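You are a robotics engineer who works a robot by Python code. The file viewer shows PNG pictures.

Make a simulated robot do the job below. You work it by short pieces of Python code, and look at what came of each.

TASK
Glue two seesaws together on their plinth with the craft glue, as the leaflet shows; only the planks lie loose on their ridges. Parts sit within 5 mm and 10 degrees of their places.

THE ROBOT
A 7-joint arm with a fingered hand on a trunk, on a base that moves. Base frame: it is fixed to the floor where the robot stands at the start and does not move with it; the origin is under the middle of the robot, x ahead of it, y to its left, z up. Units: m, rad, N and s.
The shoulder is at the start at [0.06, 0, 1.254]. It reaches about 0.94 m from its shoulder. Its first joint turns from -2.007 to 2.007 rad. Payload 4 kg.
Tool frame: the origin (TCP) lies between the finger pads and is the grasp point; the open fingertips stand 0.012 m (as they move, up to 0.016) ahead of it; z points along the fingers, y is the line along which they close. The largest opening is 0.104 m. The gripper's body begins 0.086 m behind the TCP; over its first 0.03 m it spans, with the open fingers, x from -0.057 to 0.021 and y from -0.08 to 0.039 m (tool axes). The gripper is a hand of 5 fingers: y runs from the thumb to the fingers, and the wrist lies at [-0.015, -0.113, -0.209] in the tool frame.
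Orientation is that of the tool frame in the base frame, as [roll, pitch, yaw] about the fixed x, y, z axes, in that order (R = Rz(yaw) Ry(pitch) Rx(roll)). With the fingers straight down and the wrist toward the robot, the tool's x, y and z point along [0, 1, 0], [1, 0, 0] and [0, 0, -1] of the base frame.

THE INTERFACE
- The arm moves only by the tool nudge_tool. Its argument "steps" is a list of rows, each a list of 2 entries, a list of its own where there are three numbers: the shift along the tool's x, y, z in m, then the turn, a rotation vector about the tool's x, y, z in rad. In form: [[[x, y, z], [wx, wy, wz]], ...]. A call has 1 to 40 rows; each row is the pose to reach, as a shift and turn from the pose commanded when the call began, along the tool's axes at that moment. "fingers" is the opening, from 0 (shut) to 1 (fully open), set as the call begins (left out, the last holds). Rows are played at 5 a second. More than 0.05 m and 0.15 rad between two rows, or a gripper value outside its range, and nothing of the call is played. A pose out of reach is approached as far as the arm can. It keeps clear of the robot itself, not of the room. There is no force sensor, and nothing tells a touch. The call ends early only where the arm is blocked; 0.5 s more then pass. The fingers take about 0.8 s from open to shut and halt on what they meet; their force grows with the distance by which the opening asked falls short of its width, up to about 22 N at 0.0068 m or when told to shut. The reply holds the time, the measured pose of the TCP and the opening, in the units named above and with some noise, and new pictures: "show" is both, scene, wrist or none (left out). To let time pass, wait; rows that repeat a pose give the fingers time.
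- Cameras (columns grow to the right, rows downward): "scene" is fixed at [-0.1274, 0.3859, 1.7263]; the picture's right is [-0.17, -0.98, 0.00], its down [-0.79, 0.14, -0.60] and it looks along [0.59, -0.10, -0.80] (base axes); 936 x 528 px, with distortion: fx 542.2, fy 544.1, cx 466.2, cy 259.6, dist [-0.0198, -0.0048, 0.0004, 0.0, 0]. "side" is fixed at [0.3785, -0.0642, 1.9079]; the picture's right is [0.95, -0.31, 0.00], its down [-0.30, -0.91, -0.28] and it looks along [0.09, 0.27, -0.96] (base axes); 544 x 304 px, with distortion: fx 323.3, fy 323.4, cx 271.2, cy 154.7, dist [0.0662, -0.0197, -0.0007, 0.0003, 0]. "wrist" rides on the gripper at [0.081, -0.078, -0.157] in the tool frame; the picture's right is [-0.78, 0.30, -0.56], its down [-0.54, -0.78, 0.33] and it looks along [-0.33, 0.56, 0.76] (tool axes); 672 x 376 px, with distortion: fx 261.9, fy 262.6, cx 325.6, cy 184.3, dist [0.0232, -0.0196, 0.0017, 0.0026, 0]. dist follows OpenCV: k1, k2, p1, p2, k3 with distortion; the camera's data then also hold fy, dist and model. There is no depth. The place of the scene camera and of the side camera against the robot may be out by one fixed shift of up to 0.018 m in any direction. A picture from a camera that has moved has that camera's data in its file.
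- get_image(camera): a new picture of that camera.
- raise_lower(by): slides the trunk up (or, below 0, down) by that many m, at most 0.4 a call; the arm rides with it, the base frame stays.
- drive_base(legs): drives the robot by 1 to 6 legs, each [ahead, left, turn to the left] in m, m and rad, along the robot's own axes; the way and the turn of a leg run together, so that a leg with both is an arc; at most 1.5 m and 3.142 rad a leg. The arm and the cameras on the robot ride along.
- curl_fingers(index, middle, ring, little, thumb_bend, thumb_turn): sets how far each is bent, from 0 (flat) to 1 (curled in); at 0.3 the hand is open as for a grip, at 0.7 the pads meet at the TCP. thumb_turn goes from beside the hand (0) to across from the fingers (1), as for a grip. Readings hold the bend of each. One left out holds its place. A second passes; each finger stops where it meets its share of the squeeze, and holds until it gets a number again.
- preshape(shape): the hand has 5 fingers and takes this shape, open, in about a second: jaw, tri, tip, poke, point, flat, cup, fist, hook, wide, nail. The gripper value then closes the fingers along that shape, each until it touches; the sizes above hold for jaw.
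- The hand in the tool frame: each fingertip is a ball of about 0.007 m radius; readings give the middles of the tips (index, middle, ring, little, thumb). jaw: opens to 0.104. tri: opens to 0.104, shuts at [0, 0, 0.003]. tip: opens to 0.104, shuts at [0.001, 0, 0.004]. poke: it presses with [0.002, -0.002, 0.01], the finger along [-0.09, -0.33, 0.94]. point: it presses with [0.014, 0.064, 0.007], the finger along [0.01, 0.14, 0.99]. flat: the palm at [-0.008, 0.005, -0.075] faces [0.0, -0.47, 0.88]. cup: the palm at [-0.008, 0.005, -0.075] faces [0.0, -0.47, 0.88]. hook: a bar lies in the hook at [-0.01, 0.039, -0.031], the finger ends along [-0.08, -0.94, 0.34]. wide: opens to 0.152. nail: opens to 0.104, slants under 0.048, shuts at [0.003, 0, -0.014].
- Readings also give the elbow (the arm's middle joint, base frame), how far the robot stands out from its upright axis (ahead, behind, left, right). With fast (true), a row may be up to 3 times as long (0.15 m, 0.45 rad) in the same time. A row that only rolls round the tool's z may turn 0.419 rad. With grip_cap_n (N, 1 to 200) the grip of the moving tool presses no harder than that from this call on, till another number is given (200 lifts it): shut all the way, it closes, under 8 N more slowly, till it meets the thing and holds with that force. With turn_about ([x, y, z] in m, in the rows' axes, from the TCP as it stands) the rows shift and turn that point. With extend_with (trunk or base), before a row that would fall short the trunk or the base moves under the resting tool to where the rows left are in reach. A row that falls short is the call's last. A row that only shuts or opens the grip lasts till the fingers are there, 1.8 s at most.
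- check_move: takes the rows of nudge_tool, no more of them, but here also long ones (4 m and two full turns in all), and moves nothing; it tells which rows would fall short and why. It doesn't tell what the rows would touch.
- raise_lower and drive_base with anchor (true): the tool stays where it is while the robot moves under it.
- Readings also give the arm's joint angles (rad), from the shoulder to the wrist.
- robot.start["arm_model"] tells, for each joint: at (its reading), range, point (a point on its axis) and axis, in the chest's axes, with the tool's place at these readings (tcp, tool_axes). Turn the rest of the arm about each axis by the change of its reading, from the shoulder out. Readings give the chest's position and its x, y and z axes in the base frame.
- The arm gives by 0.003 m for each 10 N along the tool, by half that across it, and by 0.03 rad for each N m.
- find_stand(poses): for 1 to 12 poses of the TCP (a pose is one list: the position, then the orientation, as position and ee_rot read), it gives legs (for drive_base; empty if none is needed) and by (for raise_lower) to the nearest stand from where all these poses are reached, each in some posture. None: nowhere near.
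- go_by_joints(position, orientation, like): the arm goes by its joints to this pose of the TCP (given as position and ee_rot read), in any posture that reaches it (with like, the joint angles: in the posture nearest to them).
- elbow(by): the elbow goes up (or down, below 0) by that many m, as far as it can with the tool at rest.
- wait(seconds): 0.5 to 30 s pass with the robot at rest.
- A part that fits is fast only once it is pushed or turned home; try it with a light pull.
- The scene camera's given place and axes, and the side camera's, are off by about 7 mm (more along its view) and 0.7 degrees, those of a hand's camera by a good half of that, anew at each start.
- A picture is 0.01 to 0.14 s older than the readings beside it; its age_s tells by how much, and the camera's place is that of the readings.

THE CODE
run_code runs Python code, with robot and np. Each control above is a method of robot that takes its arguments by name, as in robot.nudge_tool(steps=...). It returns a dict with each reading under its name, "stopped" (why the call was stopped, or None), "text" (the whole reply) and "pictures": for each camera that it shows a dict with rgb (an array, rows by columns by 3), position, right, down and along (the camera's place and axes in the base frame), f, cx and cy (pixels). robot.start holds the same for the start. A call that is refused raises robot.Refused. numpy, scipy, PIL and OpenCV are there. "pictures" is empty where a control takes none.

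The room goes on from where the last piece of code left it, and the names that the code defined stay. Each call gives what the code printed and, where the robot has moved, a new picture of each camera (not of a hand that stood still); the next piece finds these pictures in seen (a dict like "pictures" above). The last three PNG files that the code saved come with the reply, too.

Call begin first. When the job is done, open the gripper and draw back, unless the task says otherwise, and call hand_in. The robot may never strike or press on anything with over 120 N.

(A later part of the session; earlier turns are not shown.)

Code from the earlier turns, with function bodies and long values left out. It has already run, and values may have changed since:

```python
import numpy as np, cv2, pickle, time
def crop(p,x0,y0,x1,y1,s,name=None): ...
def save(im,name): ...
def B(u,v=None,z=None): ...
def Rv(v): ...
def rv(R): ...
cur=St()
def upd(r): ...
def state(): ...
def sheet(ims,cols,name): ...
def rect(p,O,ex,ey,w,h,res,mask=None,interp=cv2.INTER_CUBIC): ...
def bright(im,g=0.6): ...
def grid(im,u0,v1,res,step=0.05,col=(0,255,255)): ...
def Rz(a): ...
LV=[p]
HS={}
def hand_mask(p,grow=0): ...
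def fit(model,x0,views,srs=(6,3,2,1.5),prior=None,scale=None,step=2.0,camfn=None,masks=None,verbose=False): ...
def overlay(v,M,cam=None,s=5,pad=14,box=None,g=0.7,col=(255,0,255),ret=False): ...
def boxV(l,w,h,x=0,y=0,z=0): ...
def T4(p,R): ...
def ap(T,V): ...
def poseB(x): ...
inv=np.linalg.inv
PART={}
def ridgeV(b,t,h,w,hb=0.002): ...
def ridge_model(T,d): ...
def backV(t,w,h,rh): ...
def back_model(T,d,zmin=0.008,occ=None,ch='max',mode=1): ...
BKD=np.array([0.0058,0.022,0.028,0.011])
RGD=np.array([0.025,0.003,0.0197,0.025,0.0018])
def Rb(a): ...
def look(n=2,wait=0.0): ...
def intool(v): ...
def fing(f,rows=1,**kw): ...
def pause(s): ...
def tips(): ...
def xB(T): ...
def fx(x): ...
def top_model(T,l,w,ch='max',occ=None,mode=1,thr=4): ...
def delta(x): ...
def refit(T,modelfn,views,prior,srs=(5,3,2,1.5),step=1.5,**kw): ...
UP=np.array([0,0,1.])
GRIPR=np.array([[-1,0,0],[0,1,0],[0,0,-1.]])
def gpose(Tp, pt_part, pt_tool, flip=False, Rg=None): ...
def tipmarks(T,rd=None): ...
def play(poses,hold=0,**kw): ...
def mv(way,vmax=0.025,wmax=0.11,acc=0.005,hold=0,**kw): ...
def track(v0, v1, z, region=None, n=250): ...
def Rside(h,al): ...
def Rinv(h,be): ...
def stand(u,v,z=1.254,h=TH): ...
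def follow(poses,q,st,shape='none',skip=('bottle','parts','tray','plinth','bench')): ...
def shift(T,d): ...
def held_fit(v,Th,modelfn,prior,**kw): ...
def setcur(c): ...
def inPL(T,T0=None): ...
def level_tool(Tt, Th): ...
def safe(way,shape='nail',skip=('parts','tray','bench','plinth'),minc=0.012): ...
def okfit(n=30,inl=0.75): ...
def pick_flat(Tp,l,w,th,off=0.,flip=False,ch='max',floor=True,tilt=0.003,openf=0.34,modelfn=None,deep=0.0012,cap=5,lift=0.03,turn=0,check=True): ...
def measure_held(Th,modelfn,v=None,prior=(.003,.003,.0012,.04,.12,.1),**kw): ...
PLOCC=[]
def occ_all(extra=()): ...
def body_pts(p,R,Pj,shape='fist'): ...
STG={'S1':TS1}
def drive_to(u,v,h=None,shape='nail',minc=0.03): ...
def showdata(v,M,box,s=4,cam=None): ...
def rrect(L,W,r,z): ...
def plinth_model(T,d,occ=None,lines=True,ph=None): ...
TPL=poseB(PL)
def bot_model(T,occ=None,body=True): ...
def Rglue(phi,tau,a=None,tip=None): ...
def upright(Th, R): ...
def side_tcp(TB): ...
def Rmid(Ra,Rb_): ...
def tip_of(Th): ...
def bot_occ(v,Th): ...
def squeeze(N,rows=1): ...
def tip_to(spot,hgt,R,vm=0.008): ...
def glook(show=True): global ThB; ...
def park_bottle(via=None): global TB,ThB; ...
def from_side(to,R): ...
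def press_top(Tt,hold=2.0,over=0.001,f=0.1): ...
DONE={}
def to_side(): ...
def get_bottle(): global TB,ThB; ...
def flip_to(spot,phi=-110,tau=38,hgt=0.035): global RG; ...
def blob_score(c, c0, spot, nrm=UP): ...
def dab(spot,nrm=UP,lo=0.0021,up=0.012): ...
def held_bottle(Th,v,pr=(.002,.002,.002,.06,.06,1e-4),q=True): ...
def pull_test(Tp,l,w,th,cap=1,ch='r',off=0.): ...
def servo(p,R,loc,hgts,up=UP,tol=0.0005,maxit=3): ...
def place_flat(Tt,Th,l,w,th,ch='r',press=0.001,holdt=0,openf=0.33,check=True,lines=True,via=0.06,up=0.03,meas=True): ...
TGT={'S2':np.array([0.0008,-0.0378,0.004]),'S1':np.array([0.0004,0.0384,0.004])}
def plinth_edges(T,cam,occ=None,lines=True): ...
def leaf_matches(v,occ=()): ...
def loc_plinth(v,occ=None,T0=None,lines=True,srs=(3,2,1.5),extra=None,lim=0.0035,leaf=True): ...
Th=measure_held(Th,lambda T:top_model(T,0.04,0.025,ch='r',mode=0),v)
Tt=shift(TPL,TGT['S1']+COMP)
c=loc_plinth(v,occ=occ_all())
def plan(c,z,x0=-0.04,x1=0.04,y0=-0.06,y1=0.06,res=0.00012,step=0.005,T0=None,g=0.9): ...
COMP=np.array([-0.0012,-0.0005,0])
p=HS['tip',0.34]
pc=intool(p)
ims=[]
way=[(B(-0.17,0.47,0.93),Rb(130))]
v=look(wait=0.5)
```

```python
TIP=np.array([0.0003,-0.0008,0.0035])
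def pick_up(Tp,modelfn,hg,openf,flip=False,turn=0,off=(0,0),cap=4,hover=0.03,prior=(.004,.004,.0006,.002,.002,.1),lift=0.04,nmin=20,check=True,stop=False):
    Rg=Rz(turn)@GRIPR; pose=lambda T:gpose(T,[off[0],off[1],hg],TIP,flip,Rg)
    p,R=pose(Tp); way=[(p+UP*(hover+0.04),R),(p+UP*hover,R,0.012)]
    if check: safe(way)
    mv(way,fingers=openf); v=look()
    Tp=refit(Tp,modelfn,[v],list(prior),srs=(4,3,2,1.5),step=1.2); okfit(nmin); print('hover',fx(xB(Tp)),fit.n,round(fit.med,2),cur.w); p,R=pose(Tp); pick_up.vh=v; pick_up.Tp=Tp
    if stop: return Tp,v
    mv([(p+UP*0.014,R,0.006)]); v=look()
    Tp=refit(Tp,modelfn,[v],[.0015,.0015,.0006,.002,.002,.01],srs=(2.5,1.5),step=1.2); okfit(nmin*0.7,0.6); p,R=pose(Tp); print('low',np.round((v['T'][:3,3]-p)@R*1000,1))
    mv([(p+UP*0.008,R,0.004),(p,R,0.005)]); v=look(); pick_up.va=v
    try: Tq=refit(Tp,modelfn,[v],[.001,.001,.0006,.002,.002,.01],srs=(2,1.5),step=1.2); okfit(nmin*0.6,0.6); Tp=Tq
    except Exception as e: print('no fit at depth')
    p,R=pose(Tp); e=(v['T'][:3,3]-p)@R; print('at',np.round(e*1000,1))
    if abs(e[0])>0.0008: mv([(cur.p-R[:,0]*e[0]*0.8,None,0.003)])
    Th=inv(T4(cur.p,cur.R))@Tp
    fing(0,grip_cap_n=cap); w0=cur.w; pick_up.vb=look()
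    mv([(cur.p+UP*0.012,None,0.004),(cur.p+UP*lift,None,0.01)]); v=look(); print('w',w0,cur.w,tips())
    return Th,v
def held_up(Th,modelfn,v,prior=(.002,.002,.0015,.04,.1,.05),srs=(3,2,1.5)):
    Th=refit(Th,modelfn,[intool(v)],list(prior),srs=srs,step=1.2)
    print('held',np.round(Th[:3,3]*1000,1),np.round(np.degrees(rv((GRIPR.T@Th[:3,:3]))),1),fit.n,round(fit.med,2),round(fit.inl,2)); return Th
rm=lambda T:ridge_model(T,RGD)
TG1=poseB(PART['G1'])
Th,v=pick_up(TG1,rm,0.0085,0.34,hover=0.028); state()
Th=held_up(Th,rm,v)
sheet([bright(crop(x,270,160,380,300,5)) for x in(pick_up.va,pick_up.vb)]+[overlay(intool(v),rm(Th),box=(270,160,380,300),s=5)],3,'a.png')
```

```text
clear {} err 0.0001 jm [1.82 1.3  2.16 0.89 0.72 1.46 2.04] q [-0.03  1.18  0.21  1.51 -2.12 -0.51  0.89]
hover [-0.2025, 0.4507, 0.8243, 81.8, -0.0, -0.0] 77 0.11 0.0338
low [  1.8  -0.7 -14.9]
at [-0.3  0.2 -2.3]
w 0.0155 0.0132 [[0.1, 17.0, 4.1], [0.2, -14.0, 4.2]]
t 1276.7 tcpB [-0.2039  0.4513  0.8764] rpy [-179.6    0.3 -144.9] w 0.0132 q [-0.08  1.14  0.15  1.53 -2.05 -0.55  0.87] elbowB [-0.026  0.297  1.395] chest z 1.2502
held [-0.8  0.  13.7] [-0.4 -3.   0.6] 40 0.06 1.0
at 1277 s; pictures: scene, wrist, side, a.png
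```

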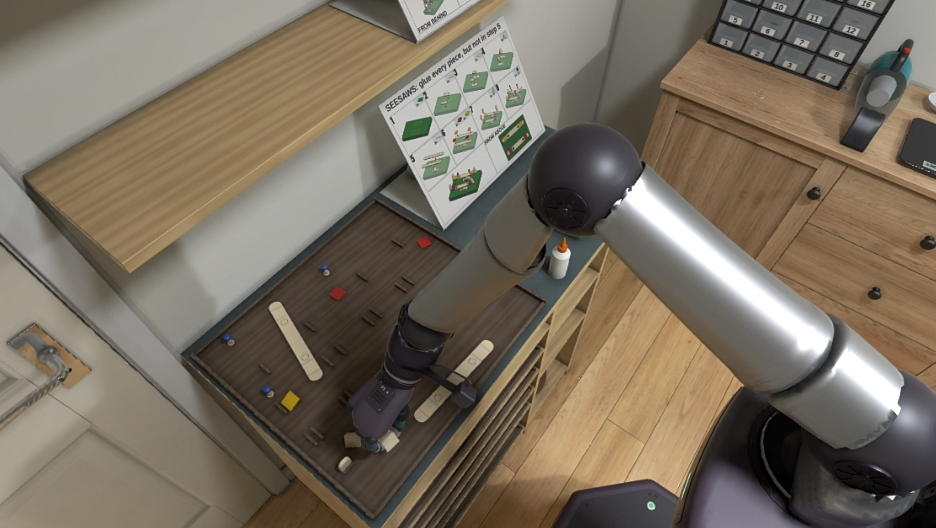

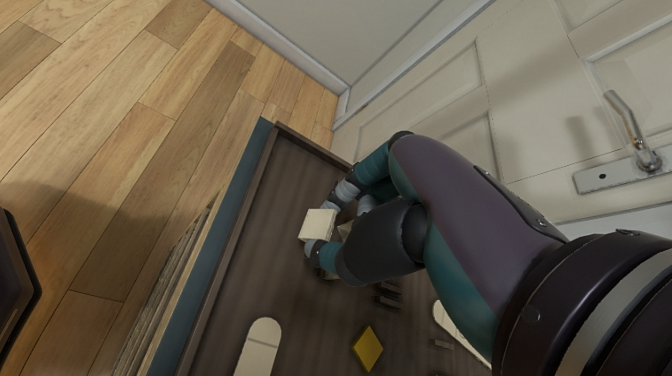

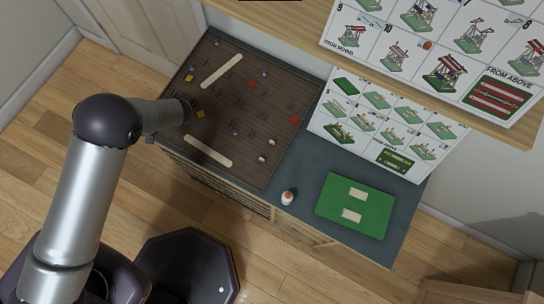

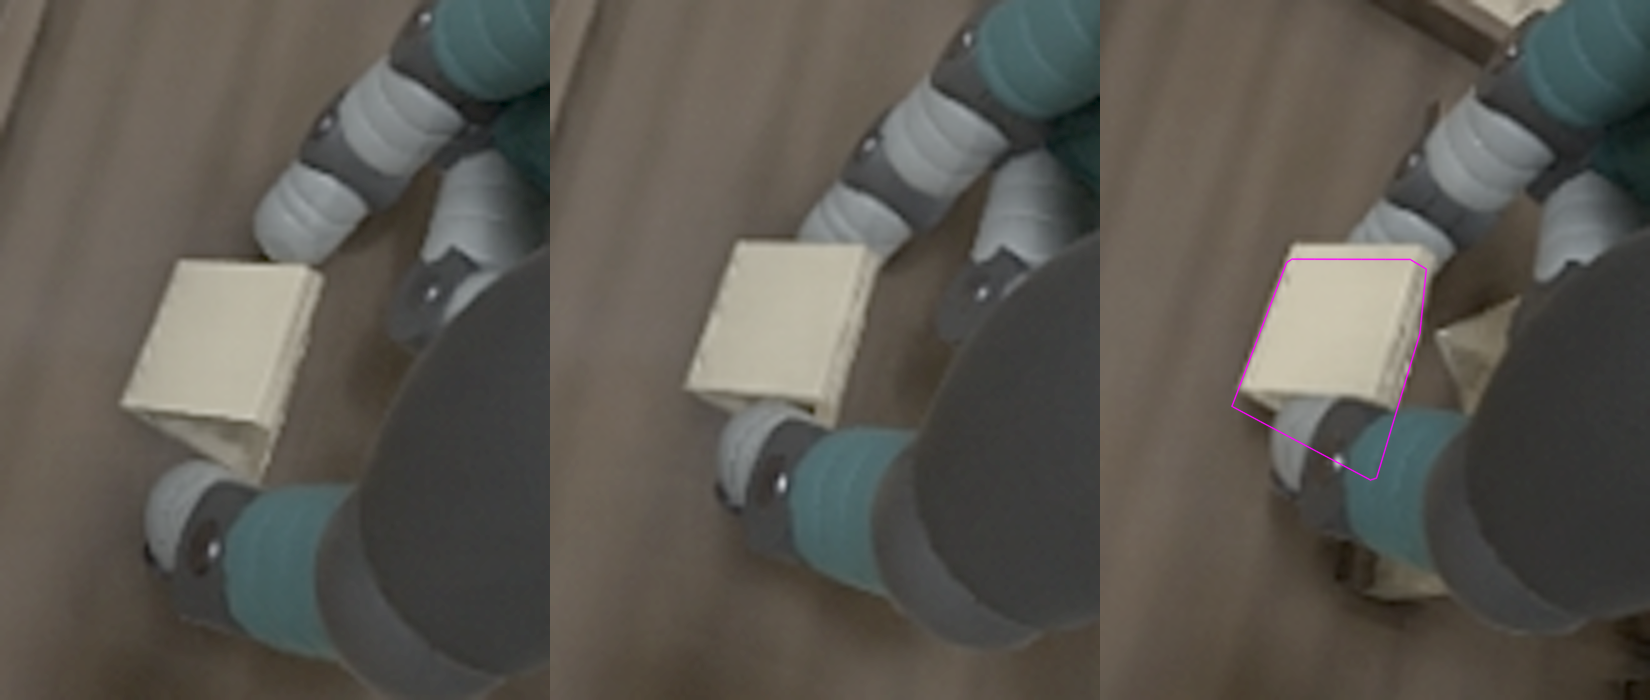

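```python
def front_mask(v):
    # only palm and thumb hide a held part; the index finger is behind it
    rd=dict(v['rd']); F=np.array(rd['fingertips']); F[0,2]=-1; rd['fingertips']=F.tolist(); return hand_mask(dict(v,rd=rd))
def ridge_model(T,d,ch='max',occ=None):
    V=ridgeV(*d); V[:,2]=np.maximum(V[:,2],d[4]-0.0003); V=np.unique(V.round(6),axis=0)
    return [dict(V=ap(T,V),idx='hull',ch=ch,mode=1,thr=3,occ=occ)]
RGD=np.array([0.025,0.003,0.020,0.025,0.0018])
def held_up(Th,modelfn,v,prior=(.002,.002,.0015,.04,.1,.05),srs=(3,2,1.5)):
    Th=refit(Th,modelfn,[intool(v)],list(prior),srs=srs,step=1.2,masks=[front_mask(v)])
    print('held',np.round(Th[:3,3]*1000,1),np.round(np.degrees(rv((GRIPR.T@Th[:3,:3]))),1),fit.n,round(fit.med,2),round(fit.inl,2)); return Th
way=[(cur.p+UP*0.05,None),(B(-0.05,0.56,0.97),Rb(110))]; safe(way); mv(way)
drive_to(0.2,-0.09)
way=[(B(0.42,0.53,0.96),Rb(96.4)),(ap(TPL,[[0.07,-0.038,0.05]])[0],Rb(96.4))]; safe(way); mv(way); v=look(3,wait=0.5); state(); print(tips())
Th0=T4(np.array([-0.0005,0.001,0.011]),GRIPR)
ims=[]
for ch in('r','orange'):
    Th=held_up(Th0,lambda T:ridge_model(T,RGD,ch),v,srs=(5,3,2,1.5)); ims.append(showdata(intool(v),ridge_model(Th,RGD),(280,185,360,275),8))
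sheet(ims,2,'a.png')
```

```text
clear {} err 0.0001 jm [1.85 1.23 2.44 1.01 0.77 1.4  1.71] q [ 0.07  0.91  0.07  1.61 -1.63 -0.17  1.3 ]
base [ 0.202 -0.089  0.763]
clear {'bottle': 0.067} err 0.0 jm [1.3  1.23 2.37 1.03 1.08 1.37 1.65] q [ 0.65  1.22 -0.19  1.24 -1.79 -0.64  1.23]
t 1289.2 tcpB [0.553  0.4787 0.893 ] rpy [-179.7    0.2  139.7] w 0.0144 q [ 0.65  1.22 -0.19  1.25 -1.79 -0.64  1.23] elbowB [0.399 0.232 1.37 ] chest z 1.2488
[[0.3, 16.9, 4.1], [0.2, -12.9, 3.6]]
held [ 0.6  1.5 10.5] [ 0.4 -3.1  0.2] 68 0.07 0.94
held [1.1 0.9 9.8] [-0.7 -1.5 -0.6] 72 0.16 0.99
at 1289 s; pictures: scene, wrist, side, a.png
```

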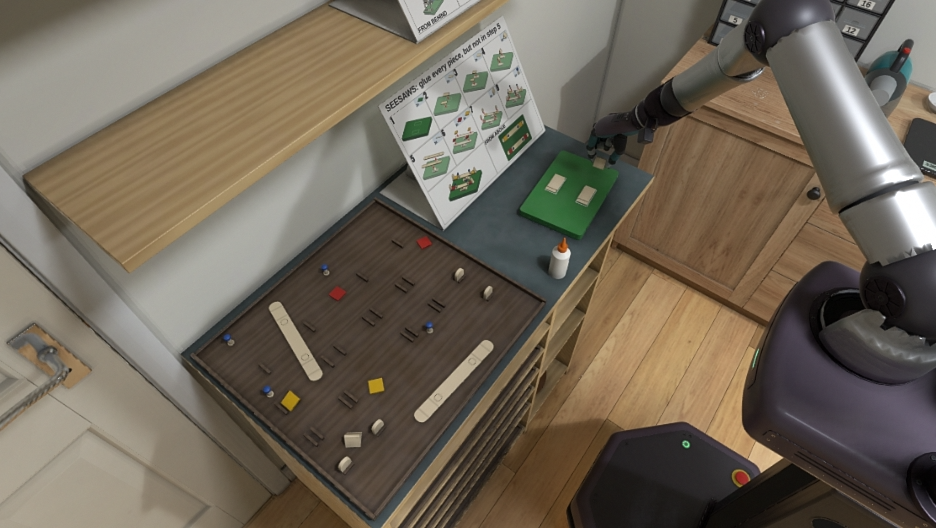

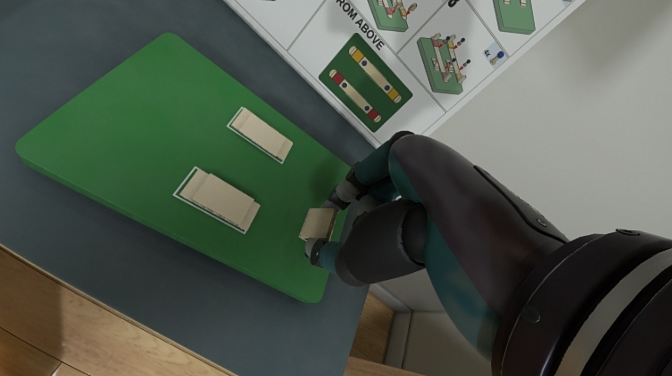

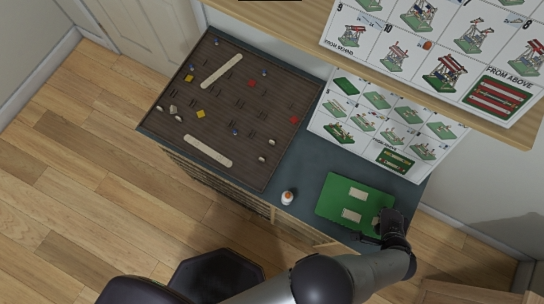

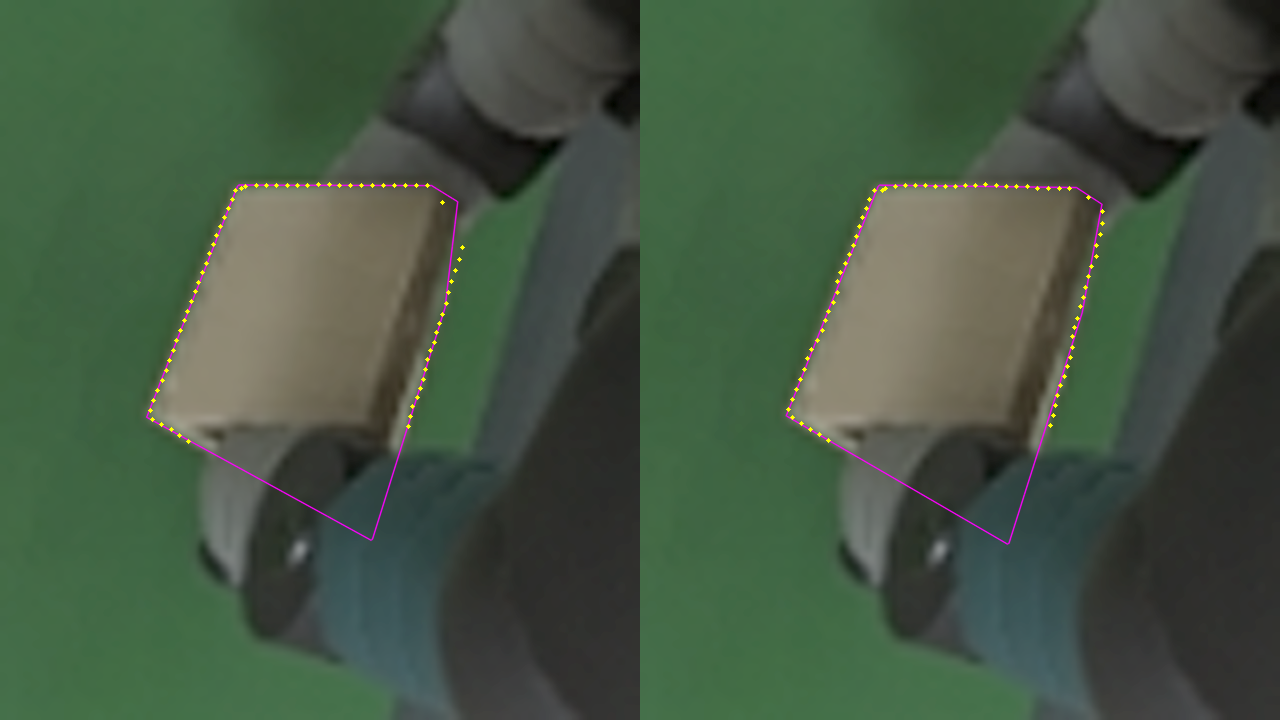

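```python
def place_up(Tt,Th,modelfn,openf,press=0.001,holdt=0,via=0.05,check=True,up=0.04,meas=True,hgts=(0.008,0.005),fitfn=None,box=None):
    p,R=level_tool(Tt,Th); way=([(p+UP*via,R)] if via else [])+[(p+UP*0.02,R,0.012 if via else 0.025)]
    if check: safe(way)
    mv(way); v=look()
    if meas: Th=held_up(Th,modelfn,v); okfit(20,0.6)
    def loc(v):
        c=loc_plinth(v,occ=occ_all([m['V'] for m in modelfn(v['T']@Th)])); okfit(40); setcur(c); return c
    c=loc(v); p,R=level_tool(Tt,Th)
    c=servo(p,R,loc,hgts); print('above',inPL(c['T']@Th))
    mv([(cur.p-UP*(cur.p[2]-p[2]+press),None,0.003)],hold=1); v=look(); c=loc(v); print('down',inPL(c['T']@Th),'t',cur.t); place_up.va=v
    if holdt: pause(holdt)
    fing(openf); place_up.vb=look(); mv([(cur.p+UP*up,None,0.008)]); v=look()
    c=loc_plinth(v,occ=occ_all([m['V'] for m in modelfn(Tt)]))
    T=refit(Tt,fitfn or modelfn,[c],[.003,.003,.0003,.004,.004,.1],srs=(3,2,1.5),step=1.2); print('placed',inPL(T),fit.n,round(fit.inl,2),'t',cur.t)
    return T,c
rmo=lambda T:ridge_model(T,RGD,'orange')
Th=T4(np.array([0.0008,0.0012,0.0102]),GRIPR@Rv([0,-0.04,0]))
STG['G1'],c=place_up(shift(TPL,[0.075,-0.038,0]),Th,rmo,0.35,via=0,press=0.0005)
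sheet([crop(x,270,160,380,300,5) for x in(place_up.va,place_up.vb)]+[overlay(c,rmo(STG['G1']),box=(260,160,370,300),s=5)],3,'a.png')
```

```text
clear {} err 0.0 jm [1.29 1.43 2.38 1.17 1.08 1.38 1.79] q [ 0.67  1.27 -0.18  1.2  -1.78 -0.63  1.21]
held [ 0.9  1.1 10. ] [-1.  -2.2 -0.4] 71 0.12 1.0
above [74.6, -37.7, 3.2, -0.2, -1.2, -2.2]
down [74.6, -37.5, 2.8, -0.1, -1.2, -2.2] t 1293.7
placed [75.1, -37.7, 0.2, 0.4, -0.0, -0.0] 79 1.0 t 1296.9
at 1297 s; pictures: scene, wrist, side, a.png
```

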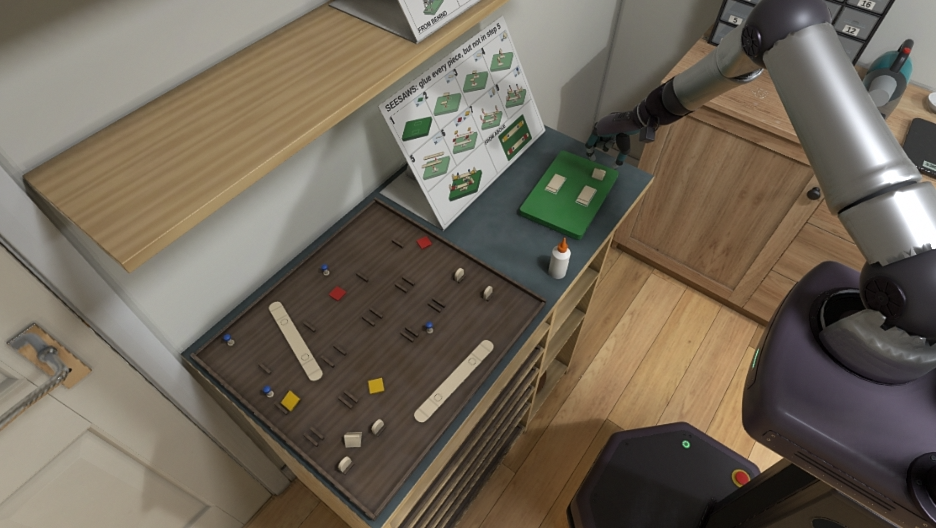

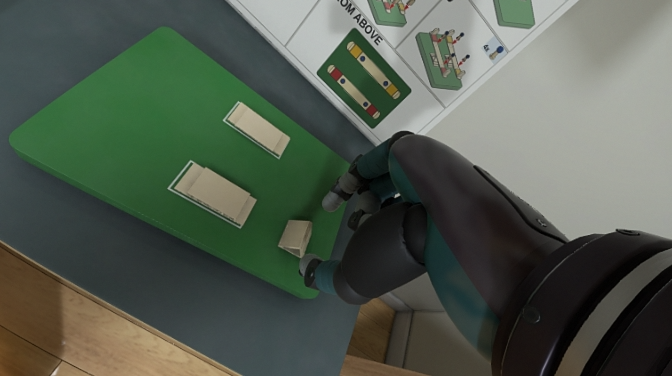

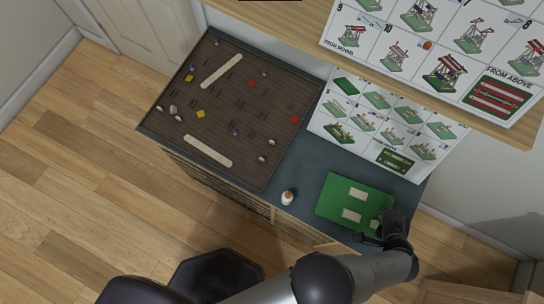

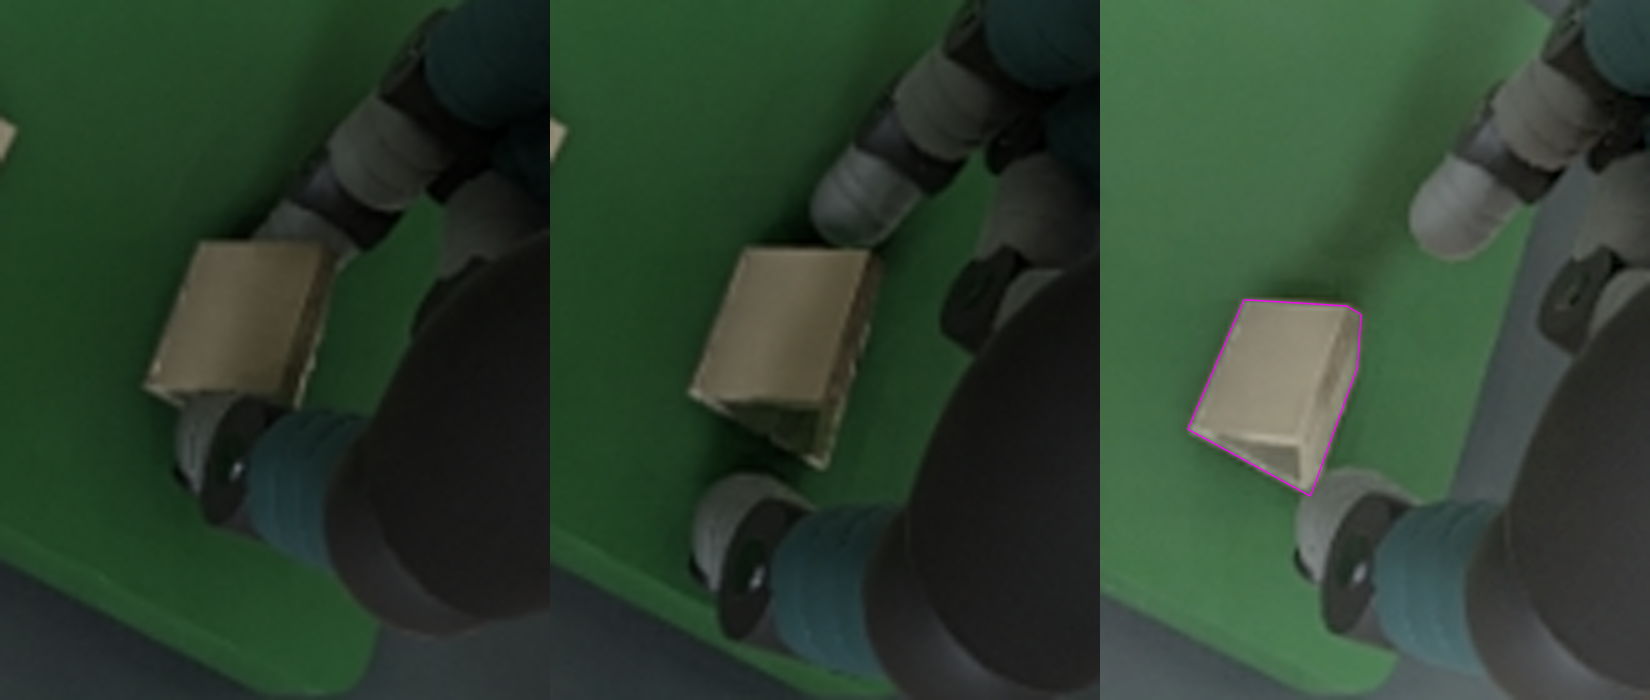

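```python
way=[(cur.p+UP*0.05,None),(B(0.36,0.55,0.98),Rb(100)),(B(0.15,0.50,0.98),Rb(120))]; safe(way); mv(way)
drive_to(0.0,-0.08)
rm=lambda T:ridge_model(T,RGD)
TG2,v=pick_up(poseB(PART['G2']),rm,0.014,0.31,hover=0.024,stop=True); state()
bm_=lambda T:back_model(T,BKD)
TB1=refit(poseB(PART['B1']),bm_,[v],[.003,.003,.0005,.002,.002,.03],srs=(3,2),step=1.2,verbose=True); print(fx(xB(TB1)))
p,R=gpose(TG2,[0,0,0.014],TIP)
F=np.array(cur.r['fingertips']); th=[F[4]+np.array([0,-0.011,-0.019])*s for s in np.linspace(-0.3,1.2,8)]
from scipy.spatial import cKDTree
Vb=backV(*BKD); rng=np.random.default_rng(0); Wt=rng.dirichlet(np.ones(len(Vb))*0.08,20000); cloud=ap(TB1,Wt@Vb)
print('thumb axis to backrest',np.round(cKDTree(cloud).query(ap(T4(p,R),th))[0]*1000,1))
save(overlay(v,rm(TG2)+bm_(TB1),box=(230,150,400,330),s=5),'a.png')
```

```text
clear {'bottle': 0.068} err 0.0 jm [1.32 1.13 2.3  0.88 1.02 1.3  1.56] q [ 0.1   0.82  0.07  1.77 -1.56 -0.29  1.05]
base [-0.002 -0.081  0.757]
clear {} err 0.0002 jm [1.64 1.17 2.43 0.9  1.41 1.75 2.06] q [-0.31  1.17  0.    1.51 -0.97 -0.26  0.65]
hover [-0.2323, 0.5127, 0.825, 39.3, -0.0, 0.0] 75 0.11 0.0322
t 1309.2 tcpB [-0.2324  0.5126  0.8659] rpy [-179.8   -0.1  172.5] w 0.0322 q [-0.3   1.16  0.02  1.52 -0.96 -0.26  0.63] elbowB [-0.095  0.287  1.391] chest z 1.2509
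fit n 18 med 0.04 inl 1.00
[-0.1936, 0.4917, 0.825, 89.8, -0.0, 0.0]
thumb axis to backrest [15.  13.5 11.6 10.8 10.6 11.3 13.1 15.5]
at 1309 s; pictures: scene, wrist, side, a.png
```

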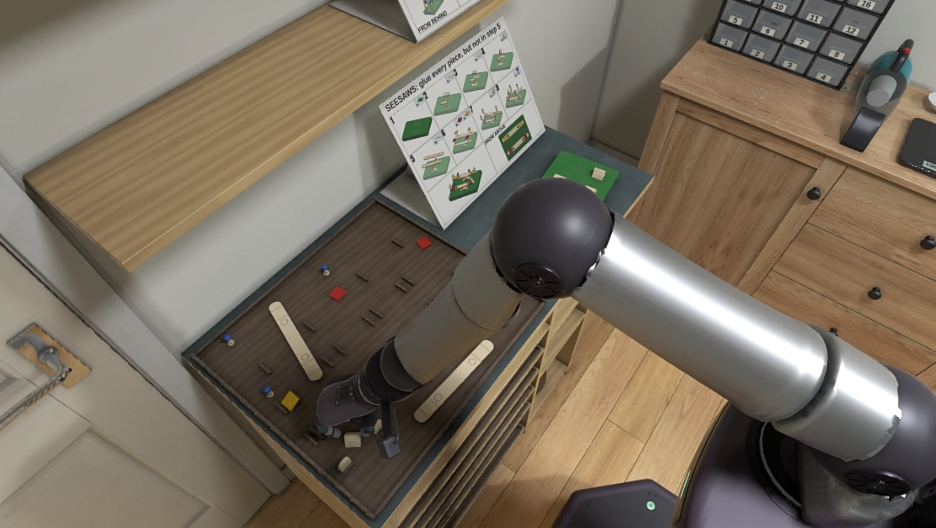

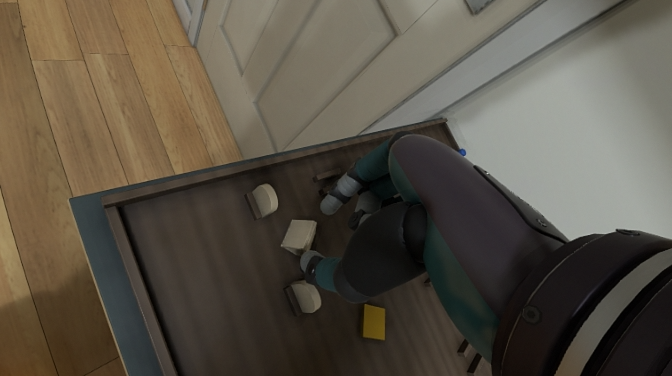

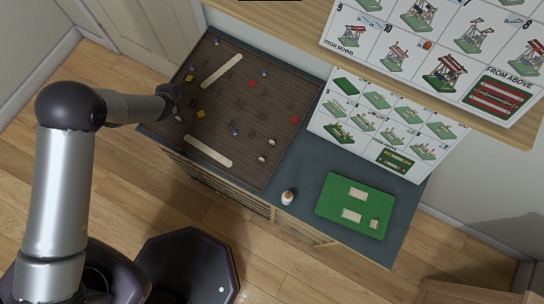

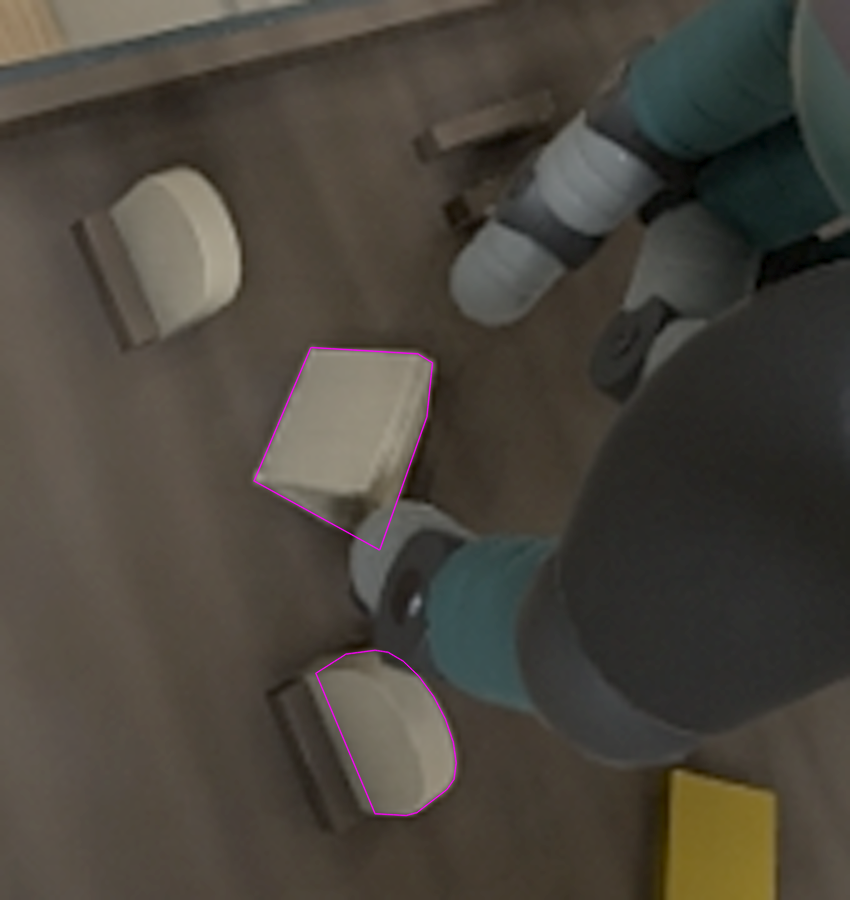

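```python
Th,v=pick_up(TG2,rm,0.0135,0.31,hover=0.024,cap=3); state()
ims=[bright(crop(x,260,160,380,320,4)) for x in(pick_up.va,pick_up.vb,v)]; sheet(ims,3,'a.png')
assert 0.010<cur.w<0.027
Th=held_up(Th,rm,v,srs=(5,3,2,1.5))
way=[(cur.p+UP*0.05,None),(B(-0.05,0.56,0.97),Rb(110))]; safe(way); mv(way)
drive_to(0.2,-0.09)
way=[(B(0.42,0.55,0.96),Rb(96.4)),(ap(TPL,[[0.075,0.038,0.05]])[0],Rb(96.4))]; safe(way); mv(way); v=look(3,wait=0.5); print(cur.w,tips())
Th=held_up(Th,rmo,v,srs=(4,3,2,1.5)); save(showdata(intool(v),rmo(Th),(280,185,360,275),8),'b.png')
```

```text
clear {} err 0.0002 jm [1.66 1.38 2.46 1.09 1.79 1.75 2.31] q [-0.3   1.16  0.01  1.52 -0.97 -0.26  0.64]
hover [-0.2328, 0.512, 0.825, 39.3, -0.0, 0.0] 77 0.1 0.0322
low [ -0.4   1.1 -13.6]
at [-0.5  0.9 -0.5]
w 0.0181 0.0181 [[0.2, 16.4, 3.8], [0.6, -19.8, 2.9]]
t 1317.1 tcpB [-0.2323  0.5123  0.8826] rpy [-180.     0.3  172.5] w 0.0181 q [-0.3   1.12  0.02  1.55 -1.   -0.24  0.66] elbowB [-0.095  0.279  1.402] chest z 1.2504
held [ 2.1 -3.4 14.4] [-1.6  5.4 -0.2] 77 0.12 0.96
clear {} err 0.0002 jm [1.6  1.26 2.09 1.01 1.5  1.82 2.15] q [ 0.36  0.98  0.48  1.62 -1.36  0.08  0.8 ]
base [ 0.201 -0.087  0.758]
clear {'bottle': 0.074} err 0.0001 jm [0.83 1.08 1.42 0.91 1.53 1.41 2.28] q [ 1.12  1.63  1.14  0.95 -1.03  0.59 -0.52]
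0.0207 [[0.2, 16.4, 3.8], [0.6, -19.8, 2.9]]
held [ 2.7 -4.4 12.5] [-2.9  4.7 -0. ] 78 0.1 0.99
at 1329 s; pictures: scene, wrist, side, a.png, b.png
```

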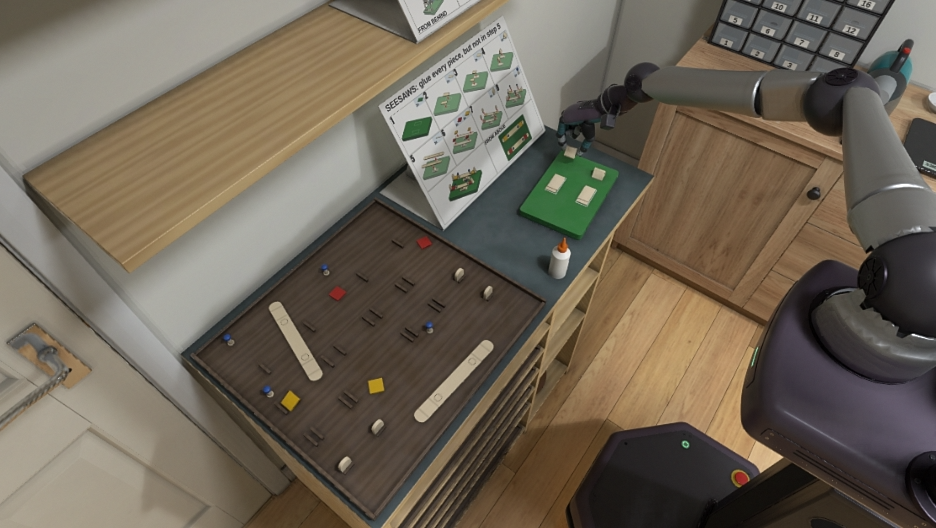

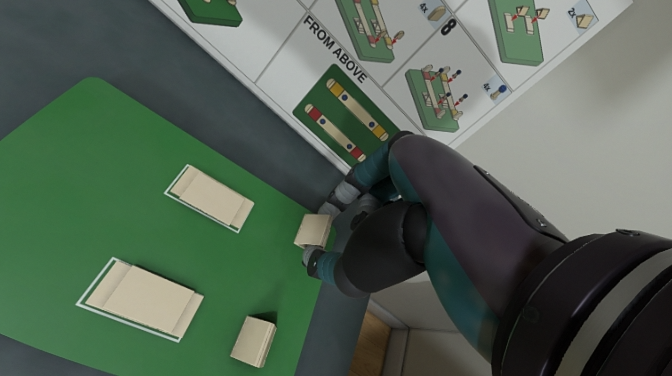

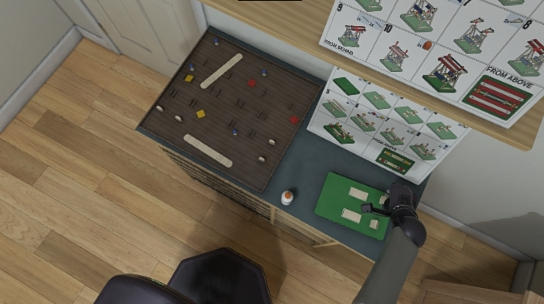

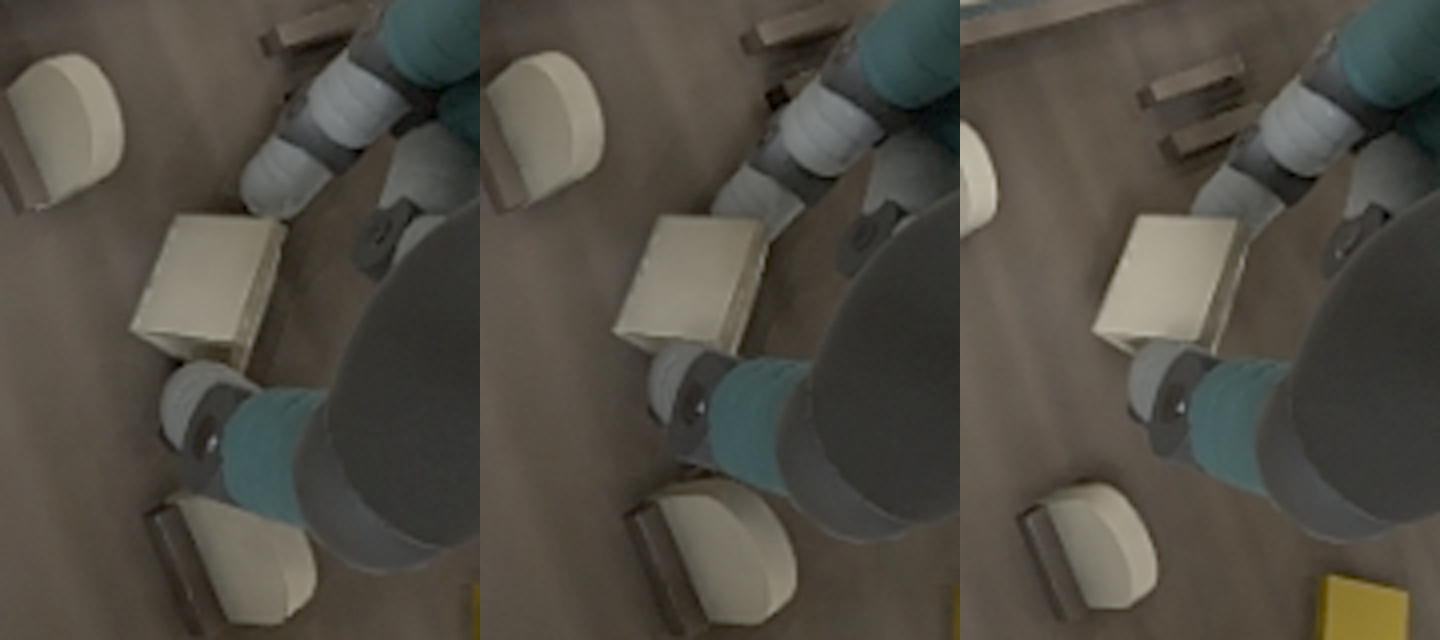

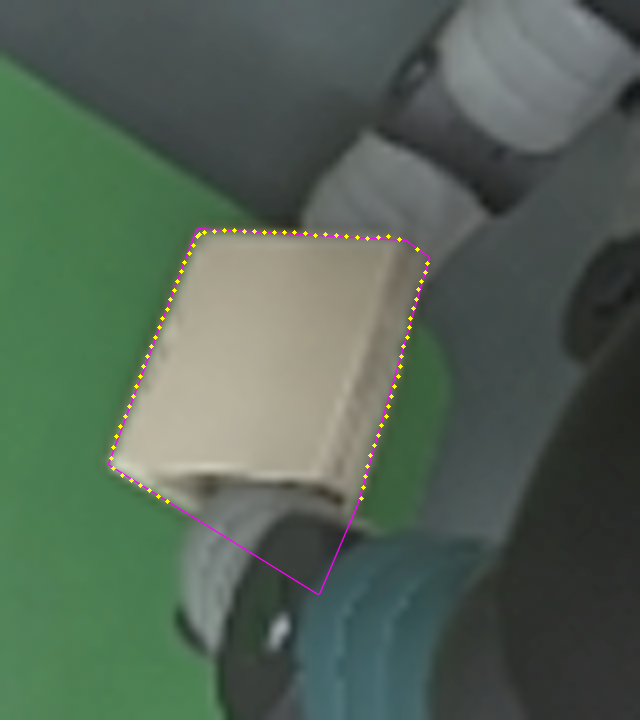

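```python
import inspect, os
STG['G2'],c=place_up(shift(TPL,[0.075,0.038,0]),Th,rmo,0.35,via=0,press=0.0005)
save(np.hstack([bright(crop(place_up.va,200,100,520,376,2.5),0.8),bright(crop(place_up.vb,200,100,520,376,2.5),0.8)]),'a.png')
save(overlay(c,rmo(STG['G2']),s=6,pad=30),'b.png')
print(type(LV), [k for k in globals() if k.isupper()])
```

```text
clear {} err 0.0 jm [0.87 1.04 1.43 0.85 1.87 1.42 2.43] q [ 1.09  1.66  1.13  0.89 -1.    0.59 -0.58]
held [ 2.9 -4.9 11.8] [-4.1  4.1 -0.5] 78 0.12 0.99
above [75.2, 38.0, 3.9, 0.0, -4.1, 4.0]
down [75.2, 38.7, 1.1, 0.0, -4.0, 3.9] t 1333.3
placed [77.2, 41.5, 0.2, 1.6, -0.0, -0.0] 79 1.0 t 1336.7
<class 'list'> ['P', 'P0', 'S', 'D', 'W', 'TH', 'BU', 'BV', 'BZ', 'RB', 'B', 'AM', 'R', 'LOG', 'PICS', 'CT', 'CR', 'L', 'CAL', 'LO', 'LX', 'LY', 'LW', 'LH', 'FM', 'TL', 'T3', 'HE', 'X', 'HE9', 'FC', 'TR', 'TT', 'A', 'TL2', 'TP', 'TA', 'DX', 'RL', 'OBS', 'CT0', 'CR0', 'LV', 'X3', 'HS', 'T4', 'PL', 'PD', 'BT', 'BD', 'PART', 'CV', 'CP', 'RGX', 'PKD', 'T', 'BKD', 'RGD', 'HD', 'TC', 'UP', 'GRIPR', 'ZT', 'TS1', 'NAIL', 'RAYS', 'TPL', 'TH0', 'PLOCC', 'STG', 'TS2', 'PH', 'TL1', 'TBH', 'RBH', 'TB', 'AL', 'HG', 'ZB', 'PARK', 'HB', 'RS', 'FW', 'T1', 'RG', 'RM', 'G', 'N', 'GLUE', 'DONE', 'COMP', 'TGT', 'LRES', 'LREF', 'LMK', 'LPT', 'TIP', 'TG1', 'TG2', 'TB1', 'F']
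at 1337 s; pictures: scene, wrist, side, a.png, b.png
```

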